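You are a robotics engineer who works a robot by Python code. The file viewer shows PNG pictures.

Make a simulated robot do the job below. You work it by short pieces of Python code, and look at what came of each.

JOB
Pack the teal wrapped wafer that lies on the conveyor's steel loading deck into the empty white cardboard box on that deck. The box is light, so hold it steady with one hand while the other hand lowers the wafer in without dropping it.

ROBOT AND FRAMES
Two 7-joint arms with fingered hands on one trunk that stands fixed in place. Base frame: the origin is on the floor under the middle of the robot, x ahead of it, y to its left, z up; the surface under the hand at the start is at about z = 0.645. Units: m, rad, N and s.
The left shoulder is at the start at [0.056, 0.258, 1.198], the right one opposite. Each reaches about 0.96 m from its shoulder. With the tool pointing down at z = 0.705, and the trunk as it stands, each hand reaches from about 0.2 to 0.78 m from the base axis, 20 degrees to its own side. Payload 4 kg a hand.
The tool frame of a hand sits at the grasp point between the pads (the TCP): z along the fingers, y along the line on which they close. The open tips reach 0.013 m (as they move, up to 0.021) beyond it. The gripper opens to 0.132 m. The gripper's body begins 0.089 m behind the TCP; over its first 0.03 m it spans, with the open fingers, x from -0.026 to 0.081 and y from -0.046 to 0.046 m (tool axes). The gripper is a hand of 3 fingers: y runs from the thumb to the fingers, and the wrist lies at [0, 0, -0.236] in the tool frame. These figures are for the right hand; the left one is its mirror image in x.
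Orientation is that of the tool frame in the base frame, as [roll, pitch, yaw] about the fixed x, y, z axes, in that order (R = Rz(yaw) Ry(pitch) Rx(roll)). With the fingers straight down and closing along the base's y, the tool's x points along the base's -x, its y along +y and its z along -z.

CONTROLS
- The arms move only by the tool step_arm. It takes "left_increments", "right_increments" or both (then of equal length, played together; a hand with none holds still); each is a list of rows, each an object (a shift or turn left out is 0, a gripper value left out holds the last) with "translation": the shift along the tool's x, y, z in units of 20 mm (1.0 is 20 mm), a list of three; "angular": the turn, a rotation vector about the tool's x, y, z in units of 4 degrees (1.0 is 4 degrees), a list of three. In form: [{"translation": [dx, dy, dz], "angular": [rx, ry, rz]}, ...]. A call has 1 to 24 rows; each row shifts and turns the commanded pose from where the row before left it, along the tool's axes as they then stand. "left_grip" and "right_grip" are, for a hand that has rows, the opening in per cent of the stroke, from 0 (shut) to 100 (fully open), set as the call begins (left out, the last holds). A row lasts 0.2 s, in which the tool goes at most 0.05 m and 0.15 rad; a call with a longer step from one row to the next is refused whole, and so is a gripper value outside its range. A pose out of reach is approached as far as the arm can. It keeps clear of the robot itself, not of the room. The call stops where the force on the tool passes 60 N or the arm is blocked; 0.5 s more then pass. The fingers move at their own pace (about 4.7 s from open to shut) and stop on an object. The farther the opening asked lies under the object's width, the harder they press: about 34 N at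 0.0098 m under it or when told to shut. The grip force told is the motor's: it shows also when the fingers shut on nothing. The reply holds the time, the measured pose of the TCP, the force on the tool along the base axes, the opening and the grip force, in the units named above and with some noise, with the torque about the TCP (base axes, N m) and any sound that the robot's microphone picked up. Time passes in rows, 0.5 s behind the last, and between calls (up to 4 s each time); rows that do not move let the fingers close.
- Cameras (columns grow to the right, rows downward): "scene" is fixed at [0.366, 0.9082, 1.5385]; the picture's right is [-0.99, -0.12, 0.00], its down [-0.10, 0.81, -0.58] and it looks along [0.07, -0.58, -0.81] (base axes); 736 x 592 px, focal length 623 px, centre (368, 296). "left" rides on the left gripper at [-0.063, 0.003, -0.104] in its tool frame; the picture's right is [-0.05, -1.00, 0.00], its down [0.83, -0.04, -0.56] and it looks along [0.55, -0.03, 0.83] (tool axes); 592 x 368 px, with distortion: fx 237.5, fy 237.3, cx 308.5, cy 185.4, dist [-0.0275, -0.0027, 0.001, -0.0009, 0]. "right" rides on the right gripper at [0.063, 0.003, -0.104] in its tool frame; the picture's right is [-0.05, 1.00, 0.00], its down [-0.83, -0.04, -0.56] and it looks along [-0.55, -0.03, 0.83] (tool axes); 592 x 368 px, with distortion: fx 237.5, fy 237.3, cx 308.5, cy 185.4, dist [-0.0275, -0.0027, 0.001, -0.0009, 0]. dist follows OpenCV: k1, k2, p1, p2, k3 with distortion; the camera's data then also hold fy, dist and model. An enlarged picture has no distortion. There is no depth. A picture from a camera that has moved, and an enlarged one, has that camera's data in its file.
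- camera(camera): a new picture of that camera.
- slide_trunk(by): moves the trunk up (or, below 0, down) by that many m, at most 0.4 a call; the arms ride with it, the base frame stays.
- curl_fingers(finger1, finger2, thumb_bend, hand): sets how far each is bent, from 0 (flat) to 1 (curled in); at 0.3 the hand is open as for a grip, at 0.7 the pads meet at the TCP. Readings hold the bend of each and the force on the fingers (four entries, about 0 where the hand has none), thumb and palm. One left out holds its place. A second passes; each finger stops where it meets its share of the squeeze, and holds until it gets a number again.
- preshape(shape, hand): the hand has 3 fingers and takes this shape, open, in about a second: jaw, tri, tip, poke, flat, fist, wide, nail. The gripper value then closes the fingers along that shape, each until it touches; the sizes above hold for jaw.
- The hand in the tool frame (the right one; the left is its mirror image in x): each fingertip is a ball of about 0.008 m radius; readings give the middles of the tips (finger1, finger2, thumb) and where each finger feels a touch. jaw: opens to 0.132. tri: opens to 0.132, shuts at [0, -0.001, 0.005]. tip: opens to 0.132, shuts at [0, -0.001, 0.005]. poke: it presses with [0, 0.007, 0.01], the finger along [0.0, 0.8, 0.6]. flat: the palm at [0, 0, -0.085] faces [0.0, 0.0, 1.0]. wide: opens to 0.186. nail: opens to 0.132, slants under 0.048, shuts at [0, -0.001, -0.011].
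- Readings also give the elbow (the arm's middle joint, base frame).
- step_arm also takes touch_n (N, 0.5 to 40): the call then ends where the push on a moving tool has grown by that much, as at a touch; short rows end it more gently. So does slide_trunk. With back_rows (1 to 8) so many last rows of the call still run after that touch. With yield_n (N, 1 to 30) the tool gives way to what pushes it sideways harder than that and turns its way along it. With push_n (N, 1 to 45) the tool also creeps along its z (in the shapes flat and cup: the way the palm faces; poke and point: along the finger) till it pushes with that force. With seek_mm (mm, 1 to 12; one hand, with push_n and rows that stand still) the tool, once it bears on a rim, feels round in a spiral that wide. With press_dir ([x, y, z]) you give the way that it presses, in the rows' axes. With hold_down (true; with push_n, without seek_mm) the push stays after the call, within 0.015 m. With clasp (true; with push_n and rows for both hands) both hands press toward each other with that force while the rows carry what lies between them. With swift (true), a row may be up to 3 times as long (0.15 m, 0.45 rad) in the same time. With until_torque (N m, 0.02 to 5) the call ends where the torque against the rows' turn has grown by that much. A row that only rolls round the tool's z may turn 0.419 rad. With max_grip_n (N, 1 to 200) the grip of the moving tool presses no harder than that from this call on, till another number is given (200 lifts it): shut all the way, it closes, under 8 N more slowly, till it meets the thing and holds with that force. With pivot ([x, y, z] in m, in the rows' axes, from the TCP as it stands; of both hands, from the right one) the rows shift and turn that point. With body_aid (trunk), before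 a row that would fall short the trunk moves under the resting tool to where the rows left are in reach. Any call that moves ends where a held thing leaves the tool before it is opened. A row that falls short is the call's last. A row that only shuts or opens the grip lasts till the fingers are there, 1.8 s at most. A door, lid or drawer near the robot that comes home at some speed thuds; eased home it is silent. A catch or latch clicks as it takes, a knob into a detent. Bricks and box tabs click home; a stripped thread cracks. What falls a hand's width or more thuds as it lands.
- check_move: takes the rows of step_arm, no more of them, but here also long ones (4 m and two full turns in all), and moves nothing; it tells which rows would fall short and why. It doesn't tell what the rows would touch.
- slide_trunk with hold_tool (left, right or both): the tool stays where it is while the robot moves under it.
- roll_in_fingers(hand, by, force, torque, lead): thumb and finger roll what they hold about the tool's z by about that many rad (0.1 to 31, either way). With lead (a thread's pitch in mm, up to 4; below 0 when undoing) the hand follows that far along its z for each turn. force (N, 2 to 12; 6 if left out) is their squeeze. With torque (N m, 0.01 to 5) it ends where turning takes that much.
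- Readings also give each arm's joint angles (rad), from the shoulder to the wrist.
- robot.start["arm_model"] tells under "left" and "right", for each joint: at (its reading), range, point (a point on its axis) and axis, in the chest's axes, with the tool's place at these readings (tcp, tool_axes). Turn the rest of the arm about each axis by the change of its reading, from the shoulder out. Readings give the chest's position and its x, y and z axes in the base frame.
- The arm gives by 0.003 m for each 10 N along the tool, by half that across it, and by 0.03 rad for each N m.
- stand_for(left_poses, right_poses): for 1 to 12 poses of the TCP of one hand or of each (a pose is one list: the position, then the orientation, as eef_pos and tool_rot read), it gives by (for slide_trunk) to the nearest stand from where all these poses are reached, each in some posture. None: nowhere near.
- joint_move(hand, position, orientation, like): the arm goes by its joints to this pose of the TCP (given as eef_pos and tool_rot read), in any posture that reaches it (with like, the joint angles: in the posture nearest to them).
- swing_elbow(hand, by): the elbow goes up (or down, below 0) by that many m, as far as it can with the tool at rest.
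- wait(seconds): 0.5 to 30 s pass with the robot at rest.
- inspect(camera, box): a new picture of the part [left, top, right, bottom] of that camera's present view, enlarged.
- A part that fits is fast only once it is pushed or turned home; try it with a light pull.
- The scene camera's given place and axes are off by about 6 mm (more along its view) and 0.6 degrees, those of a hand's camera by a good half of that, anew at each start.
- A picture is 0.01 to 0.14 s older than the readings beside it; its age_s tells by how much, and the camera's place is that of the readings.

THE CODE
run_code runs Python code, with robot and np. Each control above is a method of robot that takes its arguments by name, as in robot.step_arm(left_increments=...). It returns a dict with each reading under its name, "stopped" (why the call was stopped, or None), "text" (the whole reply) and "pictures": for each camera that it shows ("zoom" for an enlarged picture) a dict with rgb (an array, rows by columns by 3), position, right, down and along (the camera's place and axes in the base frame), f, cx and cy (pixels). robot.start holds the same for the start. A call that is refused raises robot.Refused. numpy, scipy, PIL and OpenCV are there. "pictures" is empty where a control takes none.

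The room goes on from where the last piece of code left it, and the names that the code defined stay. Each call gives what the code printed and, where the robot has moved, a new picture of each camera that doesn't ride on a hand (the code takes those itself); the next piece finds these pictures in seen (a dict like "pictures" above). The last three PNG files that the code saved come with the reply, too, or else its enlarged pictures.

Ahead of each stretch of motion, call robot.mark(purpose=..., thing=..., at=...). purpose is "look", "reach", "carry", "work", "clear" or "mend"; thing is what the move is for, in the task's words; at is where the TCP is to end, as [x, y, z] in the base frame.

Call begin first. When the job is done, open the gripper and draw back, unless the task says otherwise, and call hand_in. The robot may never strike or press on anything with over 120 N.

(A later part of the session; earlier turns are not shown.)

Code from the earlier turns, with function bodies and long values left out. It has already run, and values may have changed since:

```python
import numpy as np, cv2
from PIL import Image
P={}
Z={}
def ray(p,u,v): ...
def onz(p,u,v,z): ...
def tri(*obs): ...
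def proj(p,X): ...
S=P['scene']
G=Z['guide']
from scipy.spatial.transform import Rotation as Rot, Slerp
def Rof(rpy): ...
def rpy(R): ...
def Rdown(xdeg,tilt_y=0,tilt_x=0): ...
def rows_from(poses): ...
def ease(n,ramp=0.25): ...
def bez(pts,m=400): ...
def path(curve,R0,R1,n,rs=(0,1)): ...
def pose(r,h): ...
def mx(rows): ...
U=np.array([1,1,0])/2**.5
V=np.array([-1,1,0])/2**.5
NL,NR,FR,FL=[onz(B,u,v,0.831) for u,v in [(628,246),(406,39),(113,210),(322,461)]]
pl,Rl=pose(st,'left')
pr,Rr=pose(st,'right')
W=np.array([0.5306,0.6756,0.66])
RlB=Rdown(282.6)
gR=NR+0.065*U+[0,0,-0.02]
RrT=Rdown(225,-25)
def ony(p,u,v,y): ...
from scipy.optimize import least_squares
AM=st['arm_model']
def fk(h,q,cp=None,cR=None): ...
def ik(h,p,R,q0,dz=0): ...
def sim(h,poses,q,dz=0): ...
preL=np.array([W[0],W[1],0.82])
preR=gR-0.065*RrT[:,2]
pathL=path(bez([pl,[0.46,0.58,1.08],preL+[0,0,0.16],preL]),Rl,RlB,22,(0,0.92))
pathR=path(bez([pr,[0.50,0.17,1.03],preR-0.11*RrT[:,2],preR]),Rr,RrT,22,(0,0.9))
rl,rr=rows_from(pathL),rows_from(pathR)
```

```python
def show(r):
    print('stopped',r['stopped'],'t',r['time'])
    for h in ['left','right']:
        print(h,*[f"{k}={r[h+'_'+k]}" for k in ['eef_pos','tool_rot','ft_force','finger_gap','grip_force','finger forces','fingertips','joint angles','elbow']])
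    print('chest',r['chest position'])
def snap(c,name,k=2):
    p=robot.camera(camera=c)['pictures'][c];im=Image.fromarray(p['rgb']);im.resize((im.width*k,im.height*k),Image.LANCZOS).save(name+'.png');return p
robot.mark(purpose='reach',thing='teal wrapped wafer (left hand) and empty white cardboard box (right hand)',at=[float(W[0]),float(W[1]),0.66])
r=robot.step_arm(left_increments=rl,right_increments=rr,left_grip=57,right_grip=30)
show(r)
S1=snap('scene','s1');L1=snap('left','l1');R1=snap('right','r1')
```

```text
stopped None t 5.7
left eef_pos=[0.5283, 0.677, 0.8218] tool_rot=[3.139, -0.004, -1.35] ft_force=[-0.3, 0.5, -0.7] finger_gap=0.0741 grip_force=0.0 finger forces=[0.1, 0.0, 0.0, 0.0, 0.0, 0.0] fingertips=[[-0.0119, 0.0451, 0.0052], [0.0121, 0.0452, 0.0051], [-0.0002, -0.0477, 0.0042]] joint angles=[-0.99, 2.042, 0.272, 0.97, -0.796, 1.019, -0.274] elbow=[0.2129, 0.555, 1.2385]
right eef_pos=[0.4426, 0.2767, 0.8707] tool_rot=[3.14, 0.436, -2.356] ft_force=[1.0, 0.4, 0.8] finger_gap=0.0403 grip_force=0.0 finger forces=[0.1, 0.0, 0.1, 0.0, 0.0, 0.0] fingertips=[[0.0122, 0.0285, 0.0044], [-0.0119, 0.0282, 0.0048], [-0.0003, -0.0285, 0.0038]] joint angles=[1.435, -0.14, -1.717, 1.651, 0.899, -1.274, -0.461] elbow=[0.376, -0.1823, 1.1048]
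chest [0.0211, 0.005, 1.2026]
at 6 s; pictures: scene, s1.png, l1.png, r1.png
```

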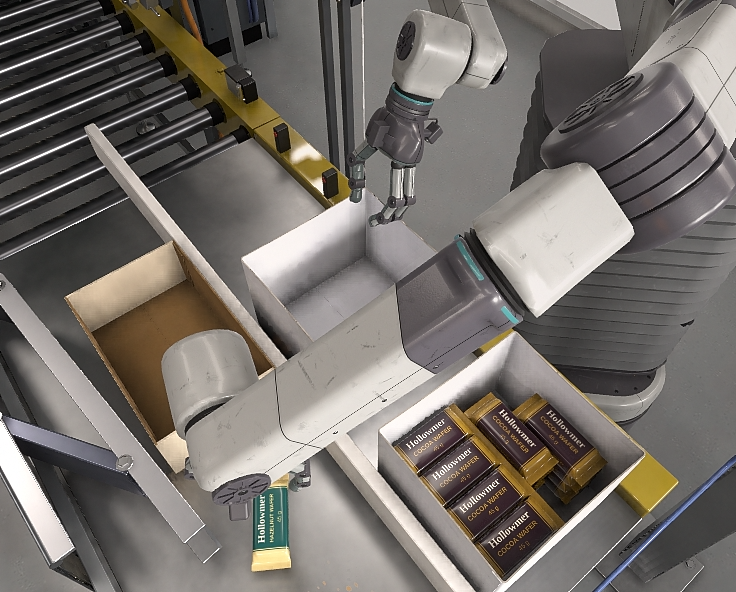

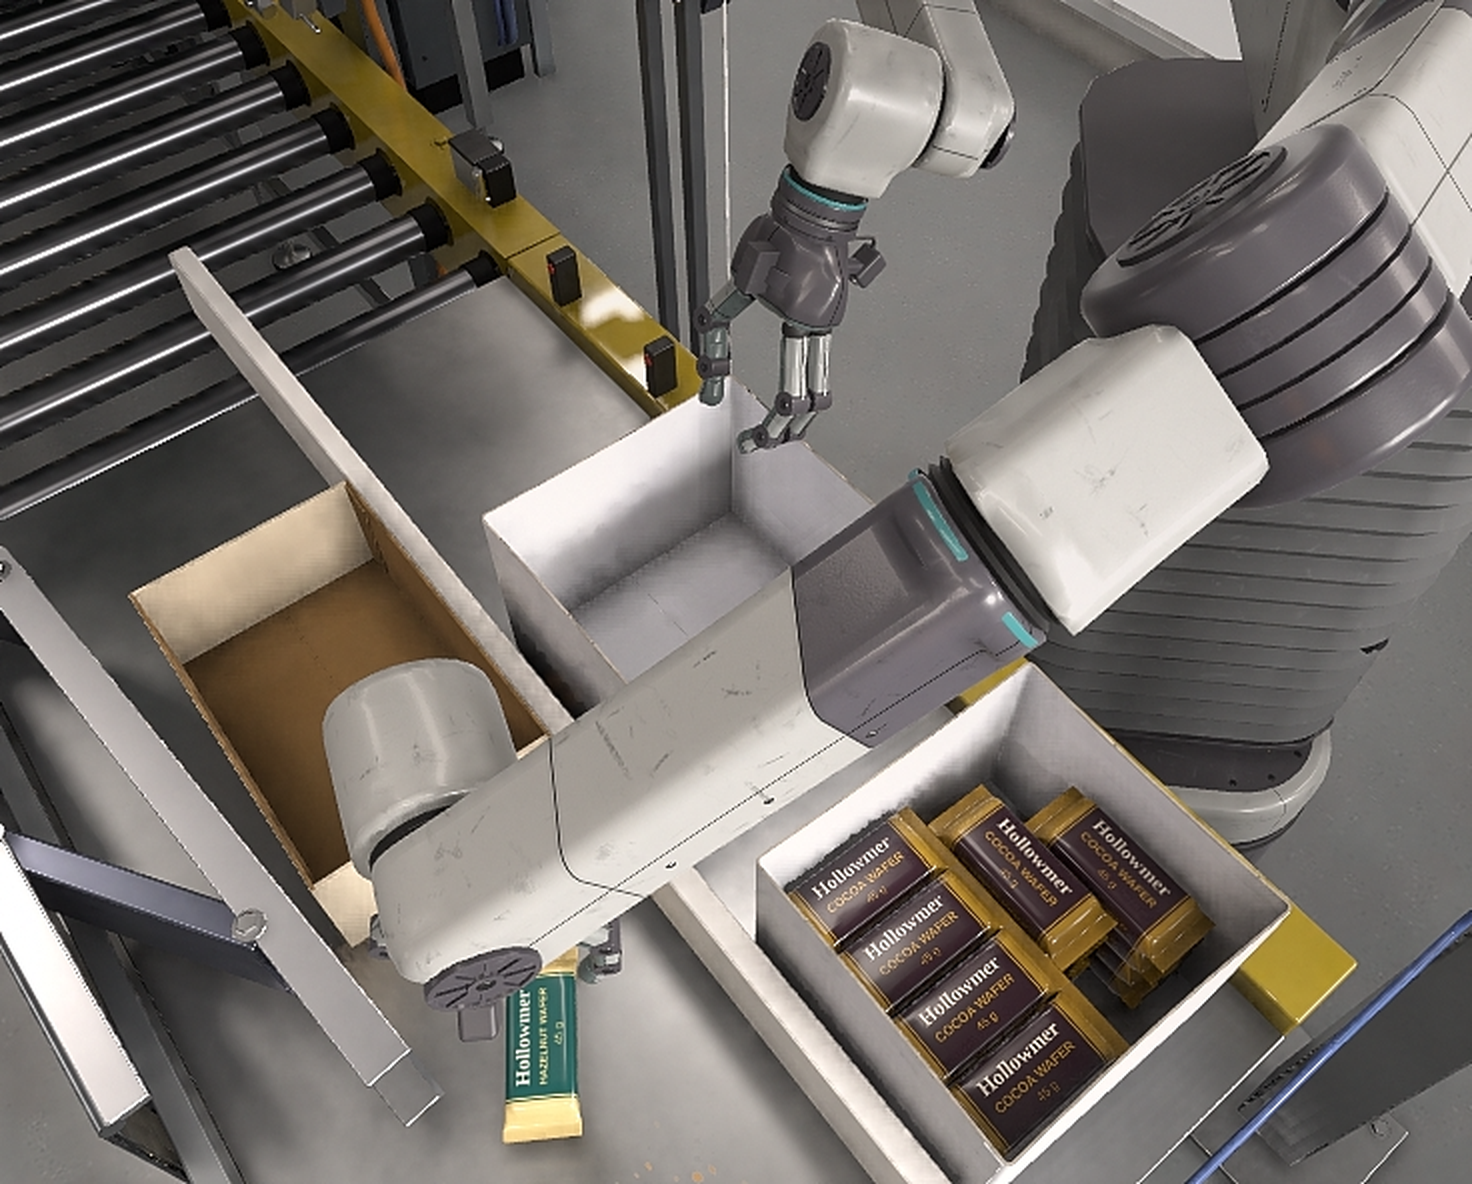

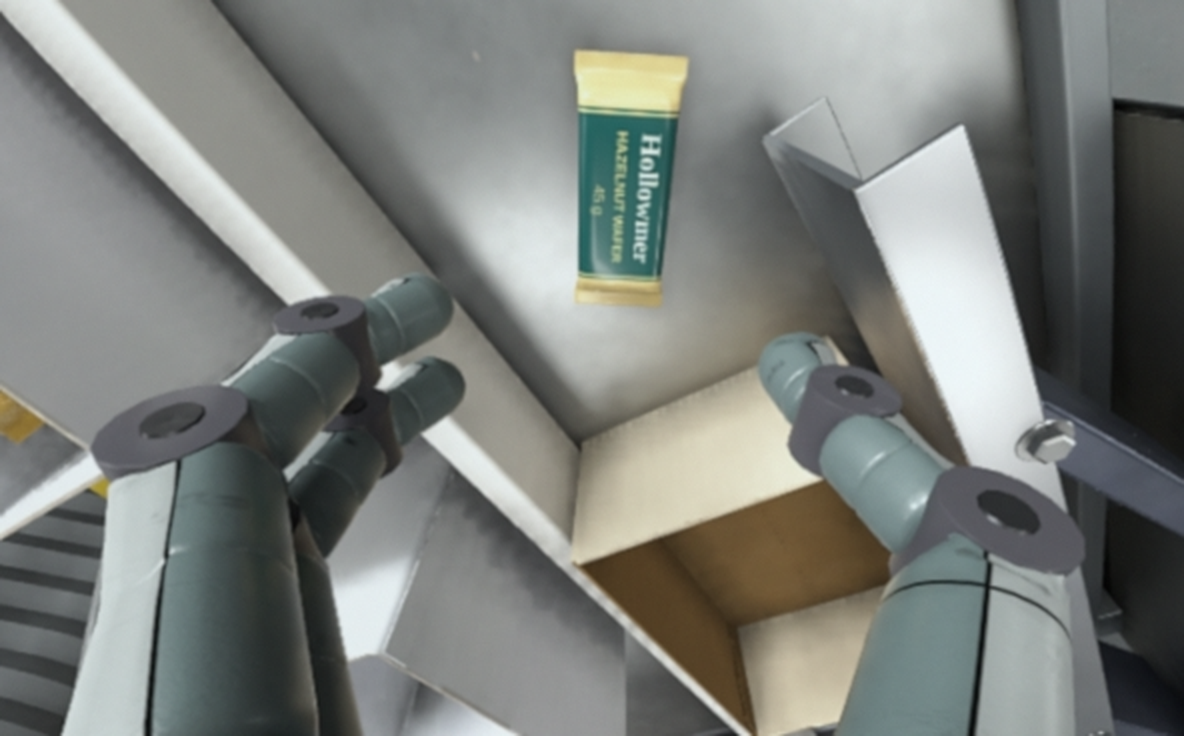

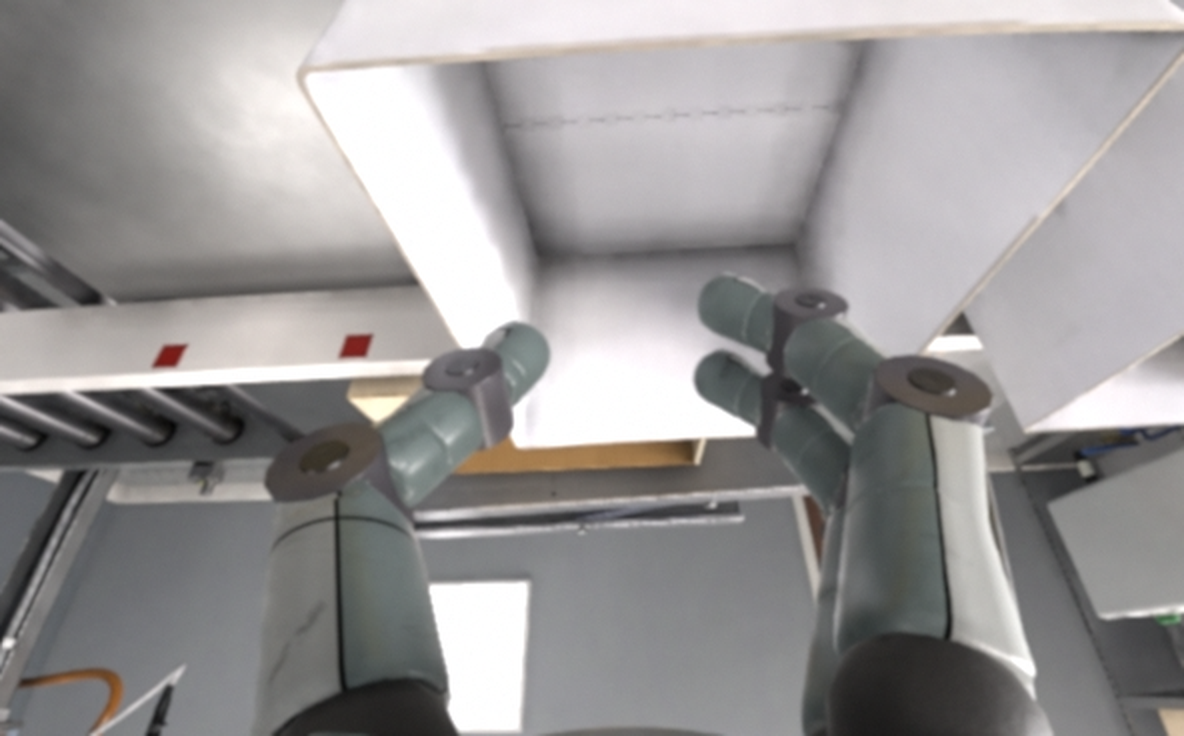

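```python
print(r['text'])
print('lowest planned z', min(p[2] for p,_ in pathR), [(p.round(3)) for p,_ in pathL[::4]])
for n,c,b in [('box2','scene',[220,160,480,400]),('w2','left',[250,10,500,180]),('rr','right',[120,10,320,230])]:
    q=robot.inspect(camera=c,box=b);Z[n]=q['pictures']['zoom'];Image.fromarray(Z[n]['rgb']).save(f'z_{n}.png');print(q['time'])
print('FR now',onz(S1,483/2,518/2,0.831),'was',FR)
print('NR now',onz(R1,300/2,72/2,0.831),'was',NR)
R1b=robot.camera(camera='right')['pictures']['right']
print(np.abs(R1b['rgb'].astype(float)-R1['rgb']).mean())
```

```text
time: 5.7
left_eef_pos: [0.5283, 0.677, 0.8218]
left_tool_rot: [3.139, -0.004, -1.35]
left_ft_force: [-0.3, 0.5, -0.7]
left_ft_torque: [0.04, 0.02, 0.04]
left_finger_gap: 0.0741
left_grip_force: 0.0
left_shape: jaw
left_bend: [0.47, 0.47, 0.47]
left_finger forces: [0.1, 0.0, 0.0, 0.0, 0.0, 0.0]
left_fingertips: [[-0.0119, 0.0451, 0.0052], [0.0121, 0.0452, 0.0051], [-0.0002, -0.0477, 0.0042]]
left_joint angles: [-0.99, 2.042, 0.272, 0.97, -0.796, 1.019, -0.274]
left_elbow: [0.2129, 0.555, 1.2385]
right_eef_pos: [0.4426, 0.2767, 0.8707]
right_tool_rot: [3.14, 0.436, -2.356]
right_ft_force: [1.0, 0.4, 0.8]
right_ft_torque: [-0.02, 0.0, 0.02]
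right_finger_gap: 0.0403
right_grip_force: 0.0
right_shape: jaw
right_bend: [0.58, 0.58, 0.58]
right_finger forces: [0.1, 0.0, 0.1, 0.0, 0.0, 0.0]
right_fingertips: [[0.0122, 0.0285, 0.0044], [-0.0119, 0.0282, 0.0048], [-0.0003, -0.0285, 0.0038]]
right_joint angles: [1.435, -0.14, -1.717, 1.651, 0.899, -1.274, -0.461]
right_elbow: [0.376, -0.1823, 1.1048]
left joints allow a turn about the tool's z of: [2.793, -3.84]
right joints allow a turn about the tool's z of: [2.793, -2.793]
trunk travel left (down, up): [-0.231, 0.231]
chest position: [0.0211, 0.005, 1.2026]
chest axes: [[0.9899, -0.0004, -0.1415], [0.0, 1.0, -0.003], [0.1415, 0.003, 0.9899]]
lowest planned z 0.8699100061573823 [array([0.326, 0.365, 1.11 ]), array([0.358, 0.415, 1.101]), array([0.417, 0.509, 1.073]), array([0.474, 0.594, 1.02 ]), array([0.516, 0.656, 0.933]), array([0.53 , 0.675, 0.837])]
Traceback (most recent call last):
  File "code11", line 5, in <module>
    q=robot.inspect(camera=c,box=b);Z[n]=q['pictures']['zoom'];Image.fromarray(Z[n]['rgb']).save(f'z_{n}.png');print(q['time'])
                                                                                                                     ~^^^^^^^^
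KeyError: 'time'
at 6 s; pictures: z_box2.png
```

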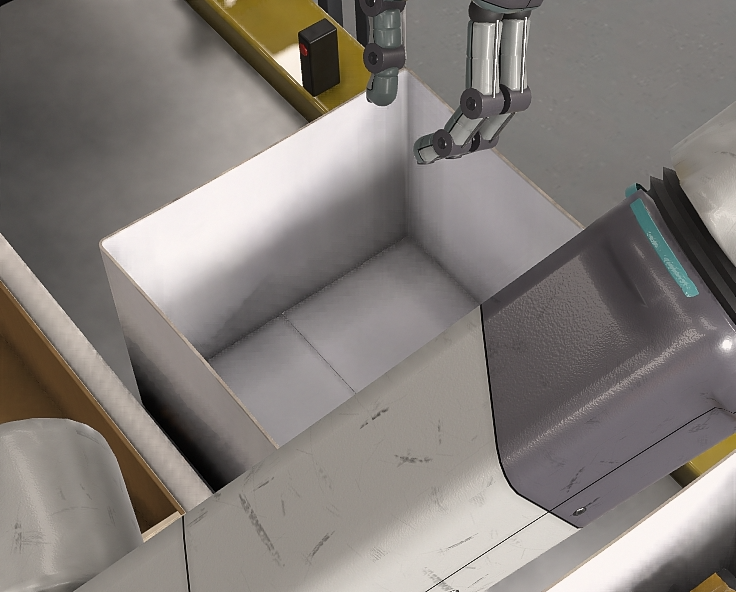

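```python
for n,c,b in [('w2','left',[250,10,500,180]),('rr','right',[120,10,320,230])]:
    q=robot.inspect(camera=c,box=b);Z[n]=q['pictures']['zoom'];Image.fromarray(Z[n]['rgb']).save(f'z_{n}.png')
B2=Z['box2']
print('FR now',onz(B2,100,243,0.831),'was',FR)
print('NR now',onz(B2,404,67,0.831),onz(R1,300/2,72/2,0.831),tri((B2,404,67),(R1,298/2,69/2)),'was',NR)
print('FR right cam',onz(R1,516/2,447/2,0.831),tri((B2,100,243),(R1,516/2,447/2)))
R1b=robot.camera(camera='right')['pictures']['right']
print(np.abs(R1b['rgb'].astype(float)-R1['rgb']).mean())
Zw=Z['wafer']
for a,b in [((265,99),(662,305)),((431,83),(575,302)),((441,512),(575,50)),((261,531),(689,57))]:
    print('wafer',tri((Zw,*a),(L1,b[0]/2,b[1]/2)),onz(L1,b[0]/2,b[1]/2,0.655))
for a,b in [((571,405),(857,190)),((516,456),(962,125)),((620,466),(764,139)),((568,512),(826,97))]:
    print('guide',tri((G,*a),(L1,b[0]/2,b[1]/2)))
print('brown foot',tri((S,567/2,803/2),(L1,581/2,443/2)),'top',tri((S,552/2,735/2),(L1,574/2,564/2)))
```

```text
FR now [0.6206 0.3602 0.831 ] was [0.5827 0.4169 0.831 ]
NR now [0.4604 0.1924 0.831 ] [0.4508 0.1956 0.831 ] (array([0.458 , 0.1924, 0.8269]), [0.004, 0.004]) was [0.4185 0.2526 0.831 ]
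FR right cam [0.5996 0.3433 0.831 ] (array([0.6224, 0.355 , 0.822 ]), [0.0018, 0.0018])
6.086976412553859
wafer (array([0.5727, 0.6166, 0.649 ]), [0.0009, 0.0009]) [0.5723 0.619  0.655 ]
wafer (array([0.5191, 0.6073, 0.6563]), [0.0003, 0.0003]) [0.5194 0.6063 0.655 ]
wafer (array([0.4903, 0.7351, 0.6641]), [0.0008, 0.0008]) [0.4901 0.7356 0.655 ]
wafer (array([0.5408, 0.7467, 0.6666]), [0.0012, 0.0012]) [0.5433 0.7475 0.655 ]
guide (array([0.5805, 0.727 , 0.7935]), [0.0001, 0.0001])
guide (array([0.5978, 0.7491, 0.7931]), [0.0006, 0.0006])
guide (array([0.5801, 0.7265, 0.6943]), [0.0012, 0.0012])
guide (array([0.598 , 0.7492, 0.6959]), [0.0012, 0.0012])
brown foot (array([0.5484, 0.4994, 0.6629]), [0.0002, 0.0002]) top (array([0.5512, 0.493 , 0.7583]), [0.0015, 0.0015])
at 6 s; pictures: z_w2.png, z_rr.png
```

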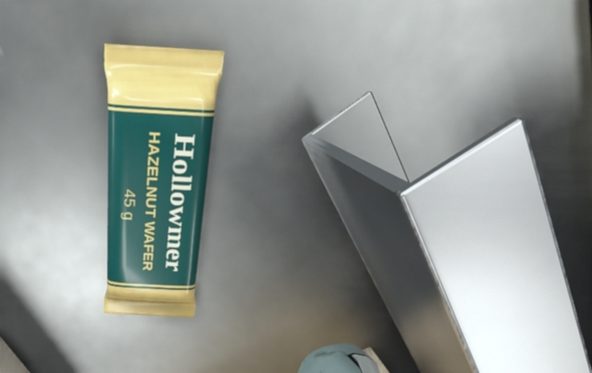

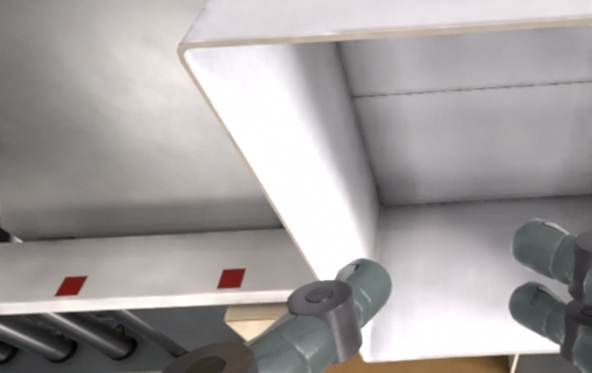

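```python
pl,Rl=pose(r,'left');pr,Rr=pose(r,'right')
print('L tips pred',[proj(L1,pl+Rl@np.array(t))*2 for t in r['left_fingertips']])
print('R tips pred',[proj(R1,pr+Rr@np.array(t))*2 for t in r['right_fingertips']])
print('R tips in scene zoom',[proj(B2,pr+Rr@np.array(t)) for t in r['right_fingertips']])
def ontool(p,u,v,P0,R0,x):
    o,d=ray(p,u,v);o=R0.T@(o-P0);d=R0.T@d;return o+d*(x-o[0])/d[0]
for x in [-0.008,-0.011]:
    print('thumb hub',ontool(L1,1008/2,510/2,pl,Rl,x),'rim',ontool(L1,1084/2,545/2,pl,Rl,x))
for x in [-0.020,-0.023]:
    print('finger hub',ontool(L1,172/2,418/2,pl,Rl,x),'rim',ontool(L1,92/2,447/2,pl,Rl,x))
for x in [-0.02,-0.023]: print('R finger hub scene',ontool(B2,470,104,pr,Rr,x))
print('R thumb hub scene',ontool(S1,705/2,320/2,pr,Rr,-0.011))
S2=robot.camera(camera='scene')['pictures']['scene']
g=lambda p:cv2.cvtColor(p['rgb'],cv2.COLOR_RGB2GRAY).astype(np.float32)[200:300,235:340]
print('box shift between pictures',cv2.phaseCorrelate(g(S1),g(S2)))
ims=[]
for p,h,P0,R0 in [(L1,'left',pl,Rl),(R1,'right',pr,Rr)]:
    im=cv2.resize(p['rgb'],None,fx=4,fy=4,interpolation=cv2.INTER_CUBIC)
    for t in r[h+'_fingertips']:
        X=P0+R0@np.array(t);c=(proj(p,X)+0.0)*4;rad=0.008*p['f']/((X-p['position'])@p['along'])*4
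        cv2.circle(im,tuple(int(round(a)) for a in c),int(rad),(255,0,0),1)
    ims.append(im[480:900,700:1750])
Image.fromarray(np.vstack(ims)).save('tips.png')
```

```text
L tips pred [array([440.1134, 293.4514]), array([453.0011, 373.438 ]), array([797.567 , 351.9749])]
R tips pred [array([725.0282, 290.0234]), array([717.1489, 370.3424]), array([504.0105, 345.2067])]
R tips in scene zoom [array([457.2213, 152.4531]), array([427.8988, 157.9581]), array([383.8957,  99.1343])]
thumb hub [-0.008  -0.0607 -0.0549] rim [-0.008  -0.0684 -0.0613]
thumb hub [-0.011  -0.0572 -0.0576] rim [-0.011  -0.0645 -0.0636]
finger hub [-0.02    0.0619 -0.0546] rim [-0.02    0.0677 -0.0608]
finger hub [-0.023   0.0579 -0.058 ] rim [-0.023   0.0632 -0.0638]
R finger hub scene [-0.02    0.0467 -0.047 ]
R finger hub scene [-0.023   0.0489 -0.0489]
R thumb hub scene [-0.011  -0.0538 -0.0503]
box shift between pictures ((0.012104237455950795, 0.01225988200832262), 0.9996802847032193)
at 6 s; pictures: tips.png
```

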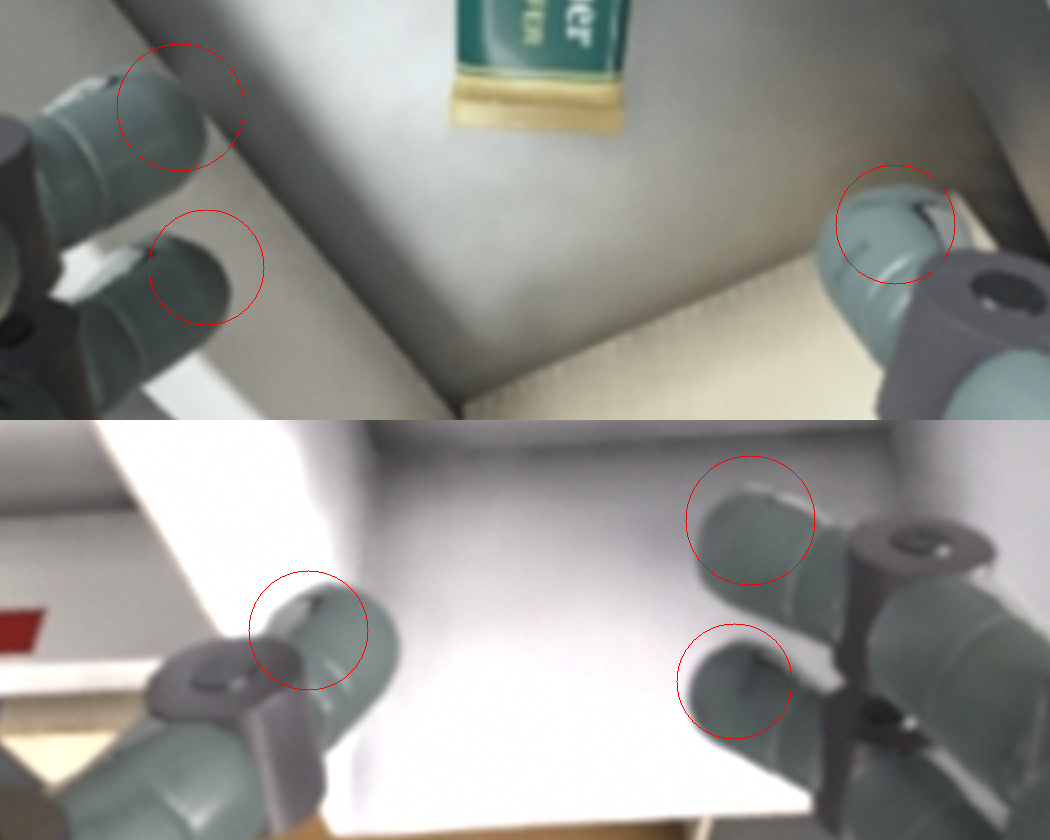

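```python
gL=np.array([0.5340,0.6655,0.66])
NR2=np.array([0.457,0.194,0.828]);FR2=np.array([0.619,0.359,0.828])
U2=(FR2-NR2)/np.linalg.norm(FR2-NR2)
RrT=Rdown(225.7,-25)
gR=NR2+0.065*U2+[0,0,-0.02];preR=gR-0.056*RrT[:,2]
preL=np.array([gL[0],gL[1],0.70])
rl=rows_from(path(bez([pl,[gL[0],gL[1],0.80],[gL[0],gL[1],0.77],preL]),Rl,RlB,9))
rr=rows_from(path(bez([pr,preR-0.012*RrT[:,2],preR]),Rr,RrT,9))
print(mx(rl),mx(rr),robot.check_move(left_increments=rl,right_increments=rr)['text'])
robot.mark(purpose='reach',thing='teal wrapped wafer (left hand) and empty white cardboard box (right hand)',at=gL.tolist())
r=robot.step_arm(left_increments=rl,right_increments=rr)
show(r)
S2=robot.camera(camera='scene')['pictures']['scene'];L2=snap('left','l2');R2=snap('right','r2')
```

```text
(np.float64(0.016718840934574528), np.float64(0.0006553096571108486)) (np.float64(0.009789138231608058), np.float64(0.0015474458409775963)) left hand would fall short: row 6, 7, 8, 9 (row 6: joint 1 at its end (1 is at the shoulder); short by 0.013 m and 0.0 rad; another posture of the arm reaches the last pose; with body_aid the robot looks for a place from which the rows are in reach)
left fingertips at the last pose, as now bent (base frame): [[0.489, 0.668, 0.695], [0.494, 0.644, 0.695], [0.581, 0.676, 0.696]]
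right fingertips at the last pose, as now bent (base frame): [[0.461, 0.238, 0.85], [0.476, 0.253, 0.86], [0.509, 0.206, 0.856]]
stopped None t 8.1
left eef_pos=[0.5352, 0.6645, 0.7509] tool_rot=[-3.14, 0.001, -1.353] ft_force=[0.4, -0.4, 1.1] finger_gap=0.0741 grip_force=0.1 finger forces=[0.0, 0.0, 0.0, 0.1, 0.0, 0.0] fingertips=[[-0.0119, 0.0451, 0.0052], [0.0121, 0.0452, 0.0051], [-0.0002, -0.0477, 0.0042]] joint angles=[-1.143, 2.356, -0.213, 1.007, 0.005, 0.761, -0.593] elbow=[0.2902, 0.5028, 1.2381]
right eef_pos=[0.4734, 0.2367, 0.868] tool_rot=[-3.138, 0.442, -2.345] ft_force=[0.0, 0.4, 0.5] finger_gap=0.0403 grip_force=0.0 finger forces=[0.0, 0.1, 0.1, 0.1, 0.0, 0.0] fingertips=[[0.0122, 0.0285, 0.0044], [-0.0119, 0.0282, 0.0048], [-0.0003, -0.0285, 0.0038]] joint angles=[1.44, -0.021, -1.716, 1.71, 0.897, -1.239, -0.518] elbow=[0.3804, -0.218, 1.1049]
chest [0.0209, 0.0032, 1.204]
at 8 s; pictures: scene, l2.png, r2.png
```

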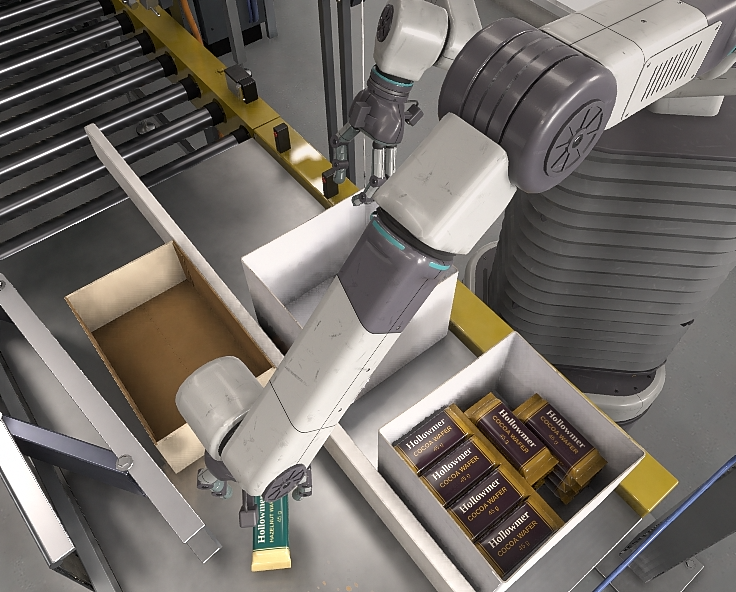

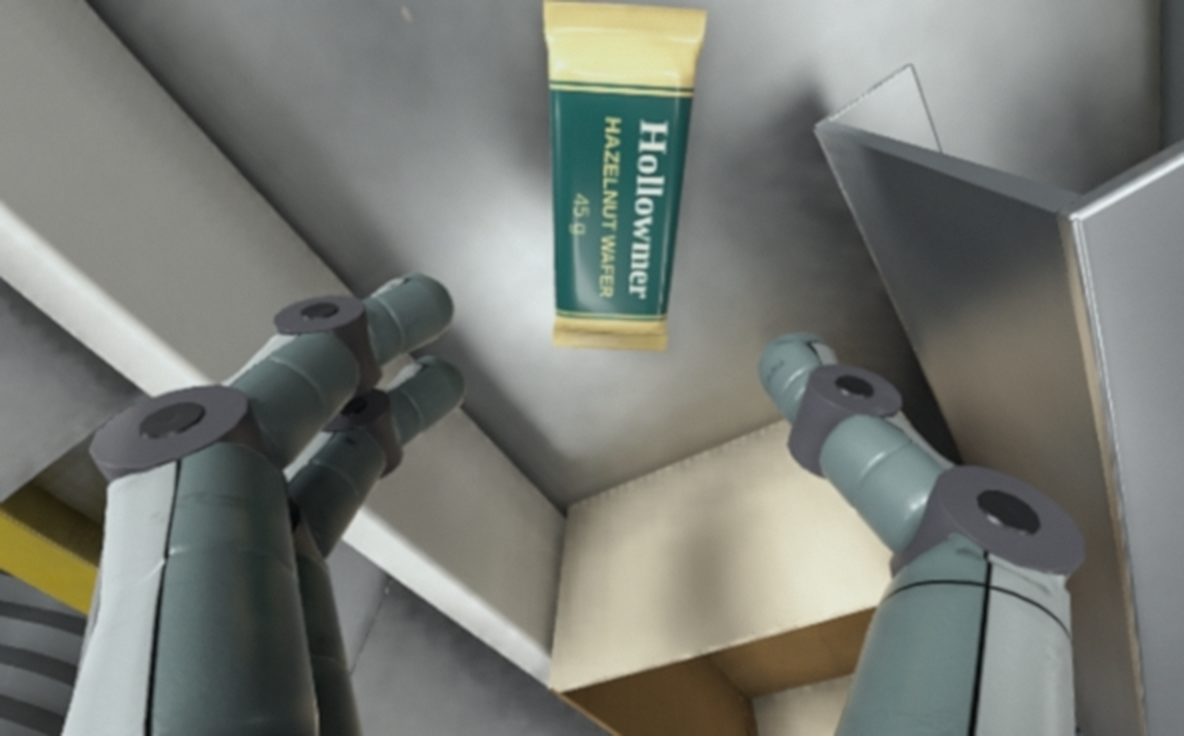

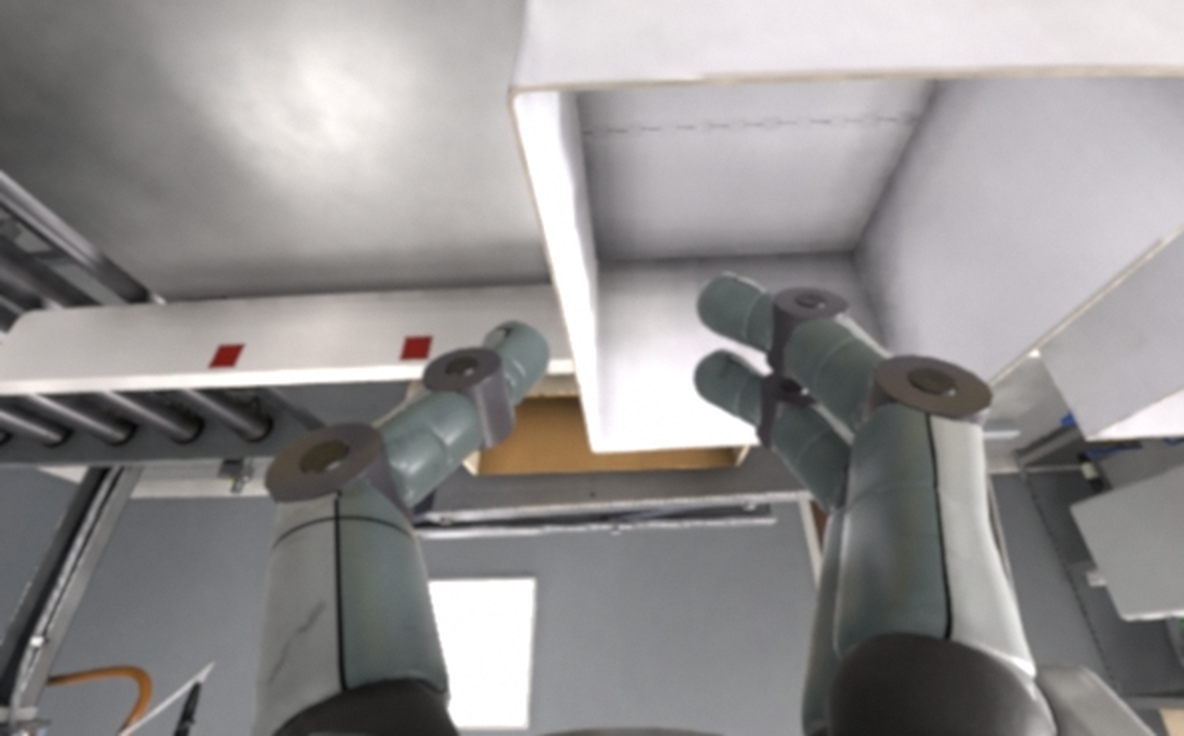

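```python
print(r['text'][:300]);print(r['text'][-400:])
pl,Rl=pose(r,'left');pr,Rr=pose(r,'right')
for a,b,c in [((265,99),(662,305),(667,350)),((431,83),(575,302),(552,346)),((441,512),(575,50),(543,1)),((261,531),(689,57),(707,11))]:
    print('wafer',tri((L1,b[0]/2,b[1]/2),(L2,c[0]/2,c[1]/2)),onz(L2,c[0]/2,c[1]/2,0.655))
print('brown foot',tri((L1,581/2,443/2),(L2,566/2,511/2)))
print('guide',tri((L1,857/2,190/2),(L2,1068/2,219/2)),tri((L1,764/2,139/2),(L2,815/2,131/2)))
print('NR',tri((R1,298/2,69/2),(R2,509/2,88/2)),'FR',tri((R1,514/2,448/2),(R2,592/2,453/2)),'floor FR',tri((R1,537/2,257/2),(R2,598/2,263/2)),'floor FL',tri((R1,795/2,246/2),(R2,855/2,252/2)))
print('NL now',onz(S2,459,271,0.831))
for dz in [-0.1,-0.13,-0.16]:
    q=sim('left',path(bez([pl+[0,0,dz],pl,gL-[0,0,.005]]),Rl,RlB,8),r['left_joint angles'],dz)
    sim('right',path(bez([pr+[0,0,dz],pr]),Rr,RrT,8),r['right_joint angles'],dz)
print(robot.stand_for(left_poses=[list(gL)+rpy(RlB),[0.465,0.36,0.66]+rpy(Rdown(270)),[0.465,0.36,0.89]+rpy(Rdown(270))],right_poses=[list(gR)+rpy(RrT)])['text'])
```

```text
time: 8.1
left_eef_pos: [0.5352, 0.6645, 0.7509]
left_tool_rot: [-3.14, 0.001, -1.353]
left_ft_force: [0.4, -0.4, 1.1]
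left_ft_torque: [-0.02, 0.02, 0.02]
left_finger_gap: 0.0741
left_grip_force: 0.1
left_shape: jaw
left_bend: [0.47, 0.47, 0.47]
left_finger forces: [0.0, 0.0, 0.0, 0.1, 0.0, 0.0]
lef
angles: [1.44, -0.021, -1.716, 1.71, 0.897, -1.239, -0.518]
right_elbow: [0.3804, -0.218, 1.1049]
left joints allow a turn about the tool's z of: [2.443, -3.665]
right joints allow a turn about the tool's z of: [3.316, -2.793]
trunk travel left (down, up): [-0.231, 0.231]
chest position: [0.0209, 0.0032, 1.204]
chest axes: [[0.9901, -0.0004, -0.1402], [0.0, 1.0, -0.0028], [0.1402, 0.0028, 0.9901]]
wafer (array([0.569 , 0.6268, 0.672 ]), [0.0005, 0.0005]) [0.5742 0.6177 0.655 ]
wafer (array([0.5194, 0.6107, 0.664 ]), [0.0003, 0.0003]) [0.5197 0.6051 0.655 ]
wafer (array([0.4906, 0.7359, 0.657 ]), [0.0005, 0.0005]) [0.4906 0.7364 0.655 ]
wafer (array([0.542 , 0.7469, 0.6697]), [0.0005, 0.0005]) [0.5445 0.7485 0.655 ]
brown foot (array([0.549 , 0.5008, 0.6644]), [0.0006, 0.0006])
guide (array([0.5828, 0.7264, 0.7895]), [0.0001, 0.0001]) (array([0.5818, 0.7257, 0.6935]), [0.0005, 0.0005])
NR (array([0.4637, 0.1929, 0.8135]), [0.0, 0.0]) FR (array([0.625 , 0.3567, 0.8205]), [0.0003, 0.0003]) floor FR (array([0.6246, 0.3613, 0.6491]), [0.0009, 0.0009]) floor FL (array([0.4707, 0.511 , 0.6518]), [0.0004, 0.0004])
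NL now [0.3041 0.3442 0.831 ]
left -0.1 [0.534  0.6655 0.655 ] [-1.1519  2.3845 -0.2551  0.9998  0.0832  0.7746 -0.6286] 0.0004 elbow [0.2951 0.4973 1.1352]
right -0.1 [0.4734 0.2367 0.868 ] [ 1.5618 -0.028  -1.5607  1.7533  1.0632 -1.3706 -0.561 ] 0.0 elbow [ 0.3898 -0.2171  1.0483]
left -0.13 [0.534  0.6655 0.655 ] [-1.0547  2.3915 -0.304   1.0484  0.0525  0.7971 -0.6142] 0.0 elbow [0.2908 0.4967 1.129 ]
right -0.13 [0.4734 0.2367 0.868 ] [ 1.5982 -0.0329 -1.5127  1.7574  1.1091 -1.4103 -0.5705] 0.0 elbow [ 0.3913 -0.2155  1.0321]
left -0.16 [0.534  0.6655 0.655 ] [-0.9617  2.4023 -0.3508  1.0917  0.0253  0.8217 -0.601 ] 0.0 elbow [0.2853 0.4951 1.1218]
right -0.16 [0.4734 0.2367 0.868 ] [ 1.635  -0.0402 -1.4643  1.7541  1.1547 -1.4491 -0.5811] 0.0 elbow [ 0.3921 -0.2132  1.016 ]
by: -0.2
at 8 s; pictures: scene
```

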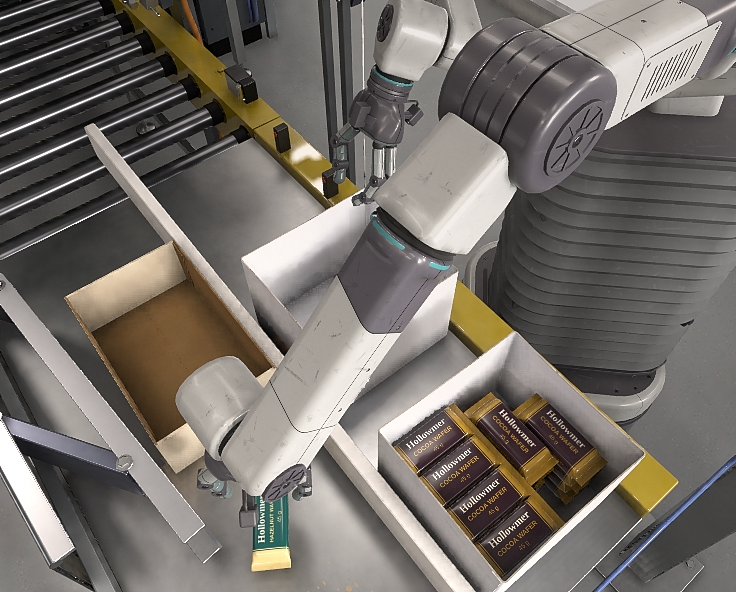

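```python
robot.mark(purpose='reach',thing='teal wrapped wafer',at=gL.tolist())
r=robot.slide_trunk(by=-0.15,hold_tool='both')
show(r);print(r['chest axes'])
pl,Rl=pose(r,'left');pr,Rr=pose(r,'right')
S3=robot.camera(camera='scene')['pictures']['scene'];L3=snap('left','l3');R3=snap('right','r3')
rl=rows_from(path(bez([pl,gL-[0,0,0.005]]),Rl,RlB,9))
print(robot.check_move(left_increments=rl)['text'])
```

```text
stopped None t 11.1
left eef_pos=[0.5335, 0.6656, 0.7508] tool_rot=[-3.138, 0.001, -1.351] ft_force=[0.8, -0.2, -0.2] finger_gap=0.0741 grip_force=0.1 finger forces=[0.1, 0.1, 0.0, 0.1, 0.0, 0.0] fingertips=[[-0.0119, 0.0451, 0.0052], [0.0121, 0.0452, 0.0051], [-0.0002, -0.0477, 0.0042]] joint angles=[-0.183, 2.438, -0.644, 1.456, -0.171, 0.831, -0.576] elbow=[0.2812, 0.4938, 1.2158]
right eef_pos=[0.4733, 0.2382, 0.8691] tool_rot=[-3.137, 0.444, -2.346] ft_force=[0.2, -0.4, 0.1] finger_gap=0.0403 grip_force=0.1 finger forces=[0.1, 0.1, 0.1, 0.0, 0.0, 0.0] fingertips=[[0.0122, 0.0285, 0.0044], [-0.0119, 0.0282, 0.0048], [-0.0003, -0.0285, 0.0038]] joint angles=[1.794, -0.079, -1.395, 1.937, 1.086, -1.623, -0.429] elbow=[0.4605, -0.2011, 0.9791]
chest [0.0945, 0.0016, 1.0345]
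[[0.9323, -0.0009, -0.3616], [-0.0001, 1.0, -0.0027], [0.3616, 0.0026, 0.9323]]
every row is in reach
left fingertips at the last pose, as now bent (base frame): [[0.488, 0.668, 0.649], [0.493, 0.645, 0.648], [0.58, 0.676, 0.649]]
at 11 s; pictures: scene, l3.png, r3.png
```

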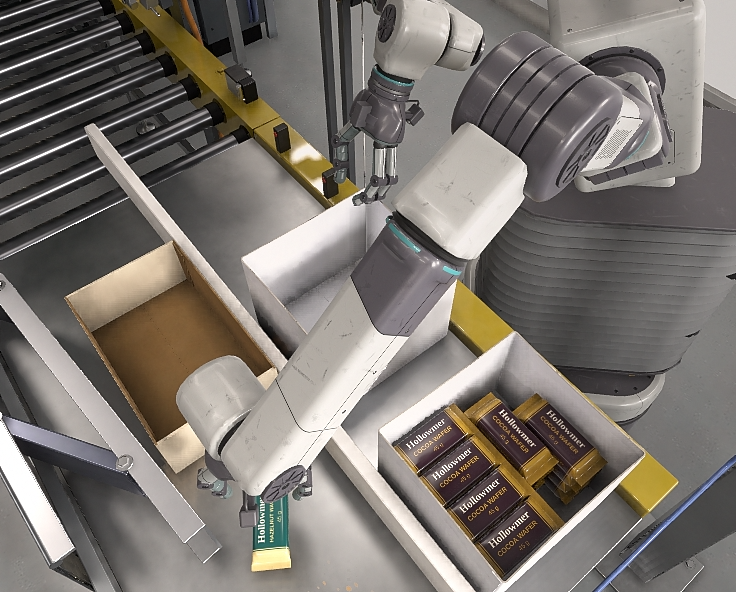

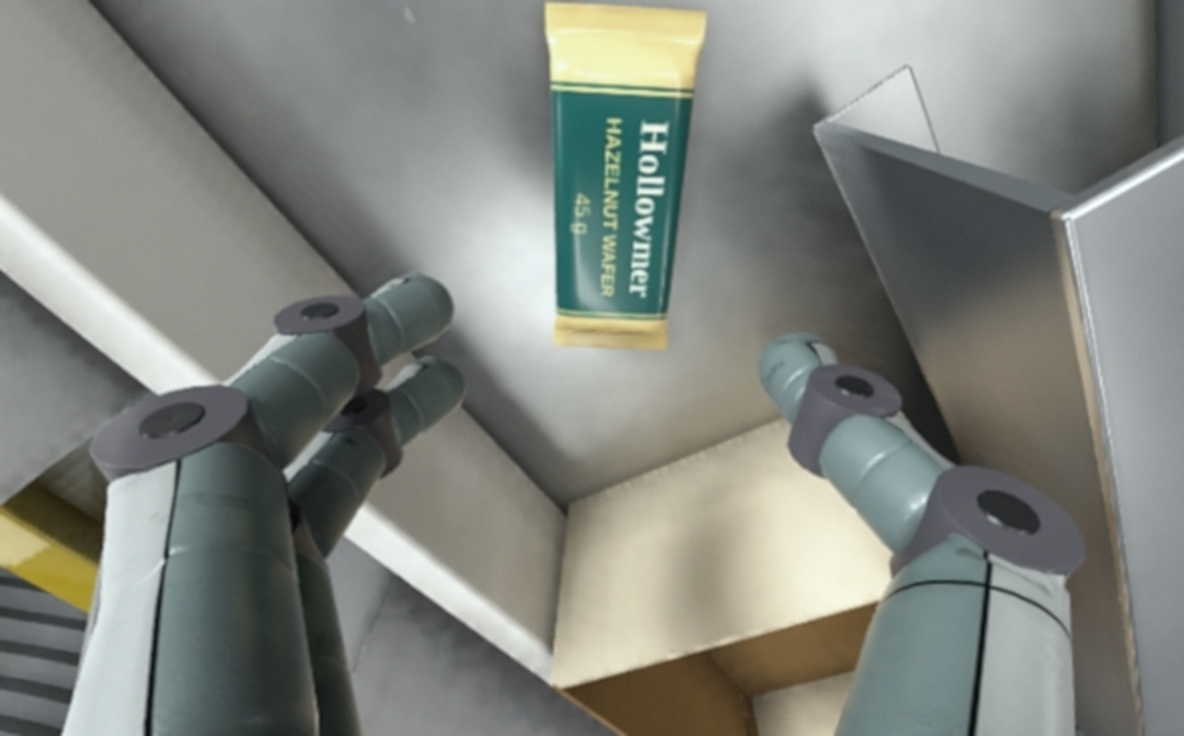

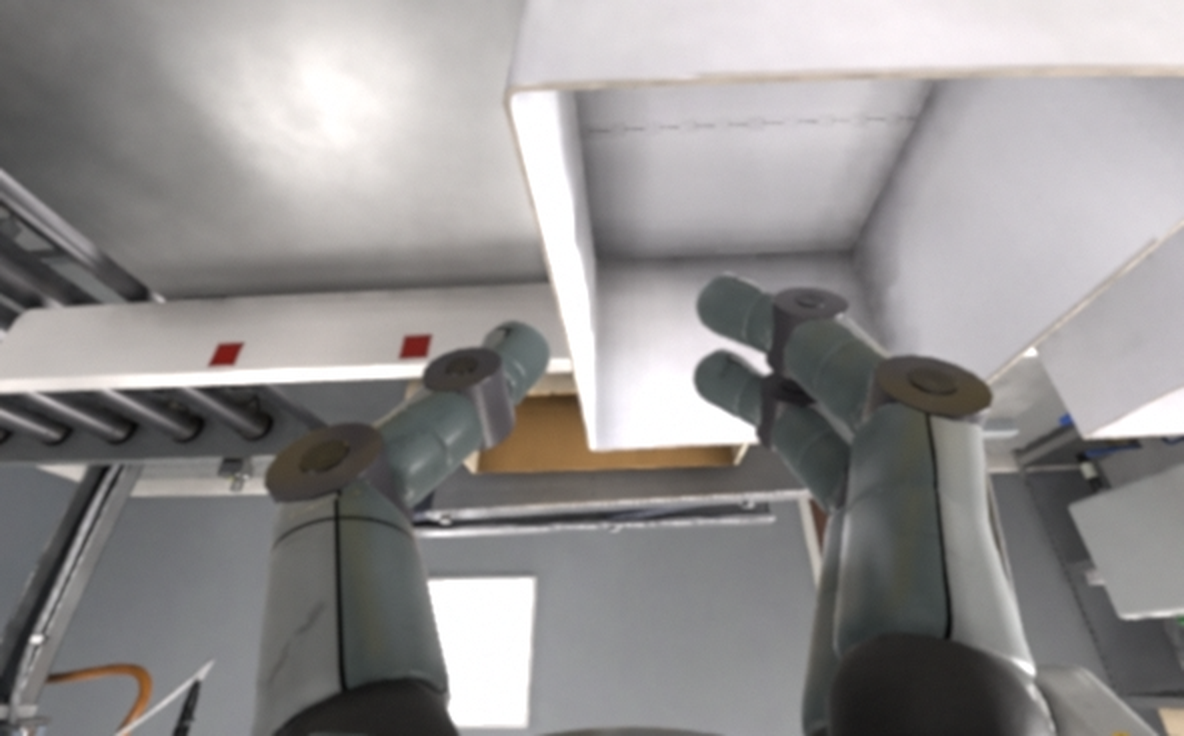

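```python
Pp=Z['post']
print('cable top',tri((Pp,96,119),(Z['post2'],433,2)))
print('bolt',tri((Pp,172,206),(Z['post2'],306,3)))
for u,v in [(45,99),(96,115),(158,157),(57,160),(0,128),(0,103),(137,243)]:
    X=onz(Pp,u,v,0.897);print((u,v),X,'u',round(X@U,3),'v',round(X@V,3))
X=onz(Z['post2'],373,36,0.897);print(X,X@U,X@V)
cp=np.array(r['chest position']);cR=np.array(r['chest axes']).T
a,b,pts=fk('right',r['right_joint angles'],cp,cR);print(a,pts,pts[3]@U,pts[3]@V)
print(proj(S3,pts[3]),proj(S3,r['left_elbow']),(np.array(r['left_elbow'])-S3['position'])@S3['along'])
q=robot.inspect(camera='scene',box=[330,0,530,120]);Z['e']=q['pictures']['zoom'];Image.fromarray(Z['e']['rgb']).save('z_e.png')
def ik(h,p,R,q0,cp,cR):
    lo,hi=np.array(AM[h]['range']).T;q0=np.clip(q0,lo+1e-3,hi-1e-3)
    def f(q):
        a,b,_=fk(h,q,cp,cR);return np.r_[(a-p)*10,Rot.from_matrix(b@R.T).as_rotvec()*2,(q-q0)*0.02]
    s=least_squares(f,q0,bounds=(lo,hi));return s.x,np.linalg.norm(s.fun[:3])/10
for t in [-10,-15,-25,-35]:
    qq,e=ik('right',np.array([0.505,0.237,0.80]),Rdown(225.5,t),np.array(r['right_joint angles']),cp,cR);E=fk('right',qq,cp,cR)[2][3];print(t,qq,E,E@U,E@V)
```

```text
cable top (array([ 0.5223, -0.2442,  0.8948]), [0.0023, 0.0023])
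bolt (array([ 0.5645, -0.224 ,  0.9034]), [0.0007, 0.0007])
(45, 99) [ 0.5148 -0.2584  0.897 ] u 0.181 v -0.547
(96, 115) [ 0.5227 -0.2393  0.897 ] u 0.2 v -0.539
(158, 157) [ 0.5426 -0.2221  0.897 ] u 0.227 v -0.541
(57, 160) [ 0.5412 -0.2741  0.897 ] u 0.189 v -0.577
(0, 128) [ 0.5256 -0.2903  0.897 ] u 0.166 v -0.577
(0, 103) [ 0.5153 -0.2811  0.897 ] u 0.166 v -0.563
(137, 243) [ 0.5857 -0.2638  0.897 ] u 0.228 v -0.601
[ 0.5383 -0.2163  0.897 ] 0.22773456955895455 -0.5335891197945006
[0.4694 0.2343 0.8726] [array([ 0.1281, -0.1852,  1.0222]), array([ 0.1281, -0.2587,  1.0222]), array([ 0.2287, -0.2507,  1.0077]), array([ 0.4615, -0.2012,  0.9796]), array([ 0.4421, -0.0819,  1.004 ]), array([0.3973, 0.1623, 1.0858]), array([0.4141, 0.179 , 1.0362])] 0.1840720752721699 -0.468656880223924
[391.6387 -30.5511] [537.8314 123.2815] 0.4958362
-10 [ 1.7412 -0.174  -1.4292  1.6188  1.2389 -1.651  -0.6222] [ 0.4518 -0.1695  0.9623] 0.19961467657171994 -0.43927026145311154
-15 [ 1.7353 -0.128  -1.4543  1.704   1.1671 -1.593  -0.5809] [ 0.4549 -0.1846  0.9589] 0.19114628085367028 -0.4521954440522573
-25 [ 1.716  -0.0459 -1.5119  1.8491  0.9916 -1.4861 -0.4969] [ 0.4581 -0.212   0.9498] 0.1740070489556115 -0.4738048931168038
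-35 [ 1.682   0.0236 -1.5777  1.9584  0.7735 -1.3943 -0.4129] [ 0.4573 -0.2355  0.9361] 0.1567899558047673 -0.48986940670641843
at 11 s; pictures: z_e.png
```

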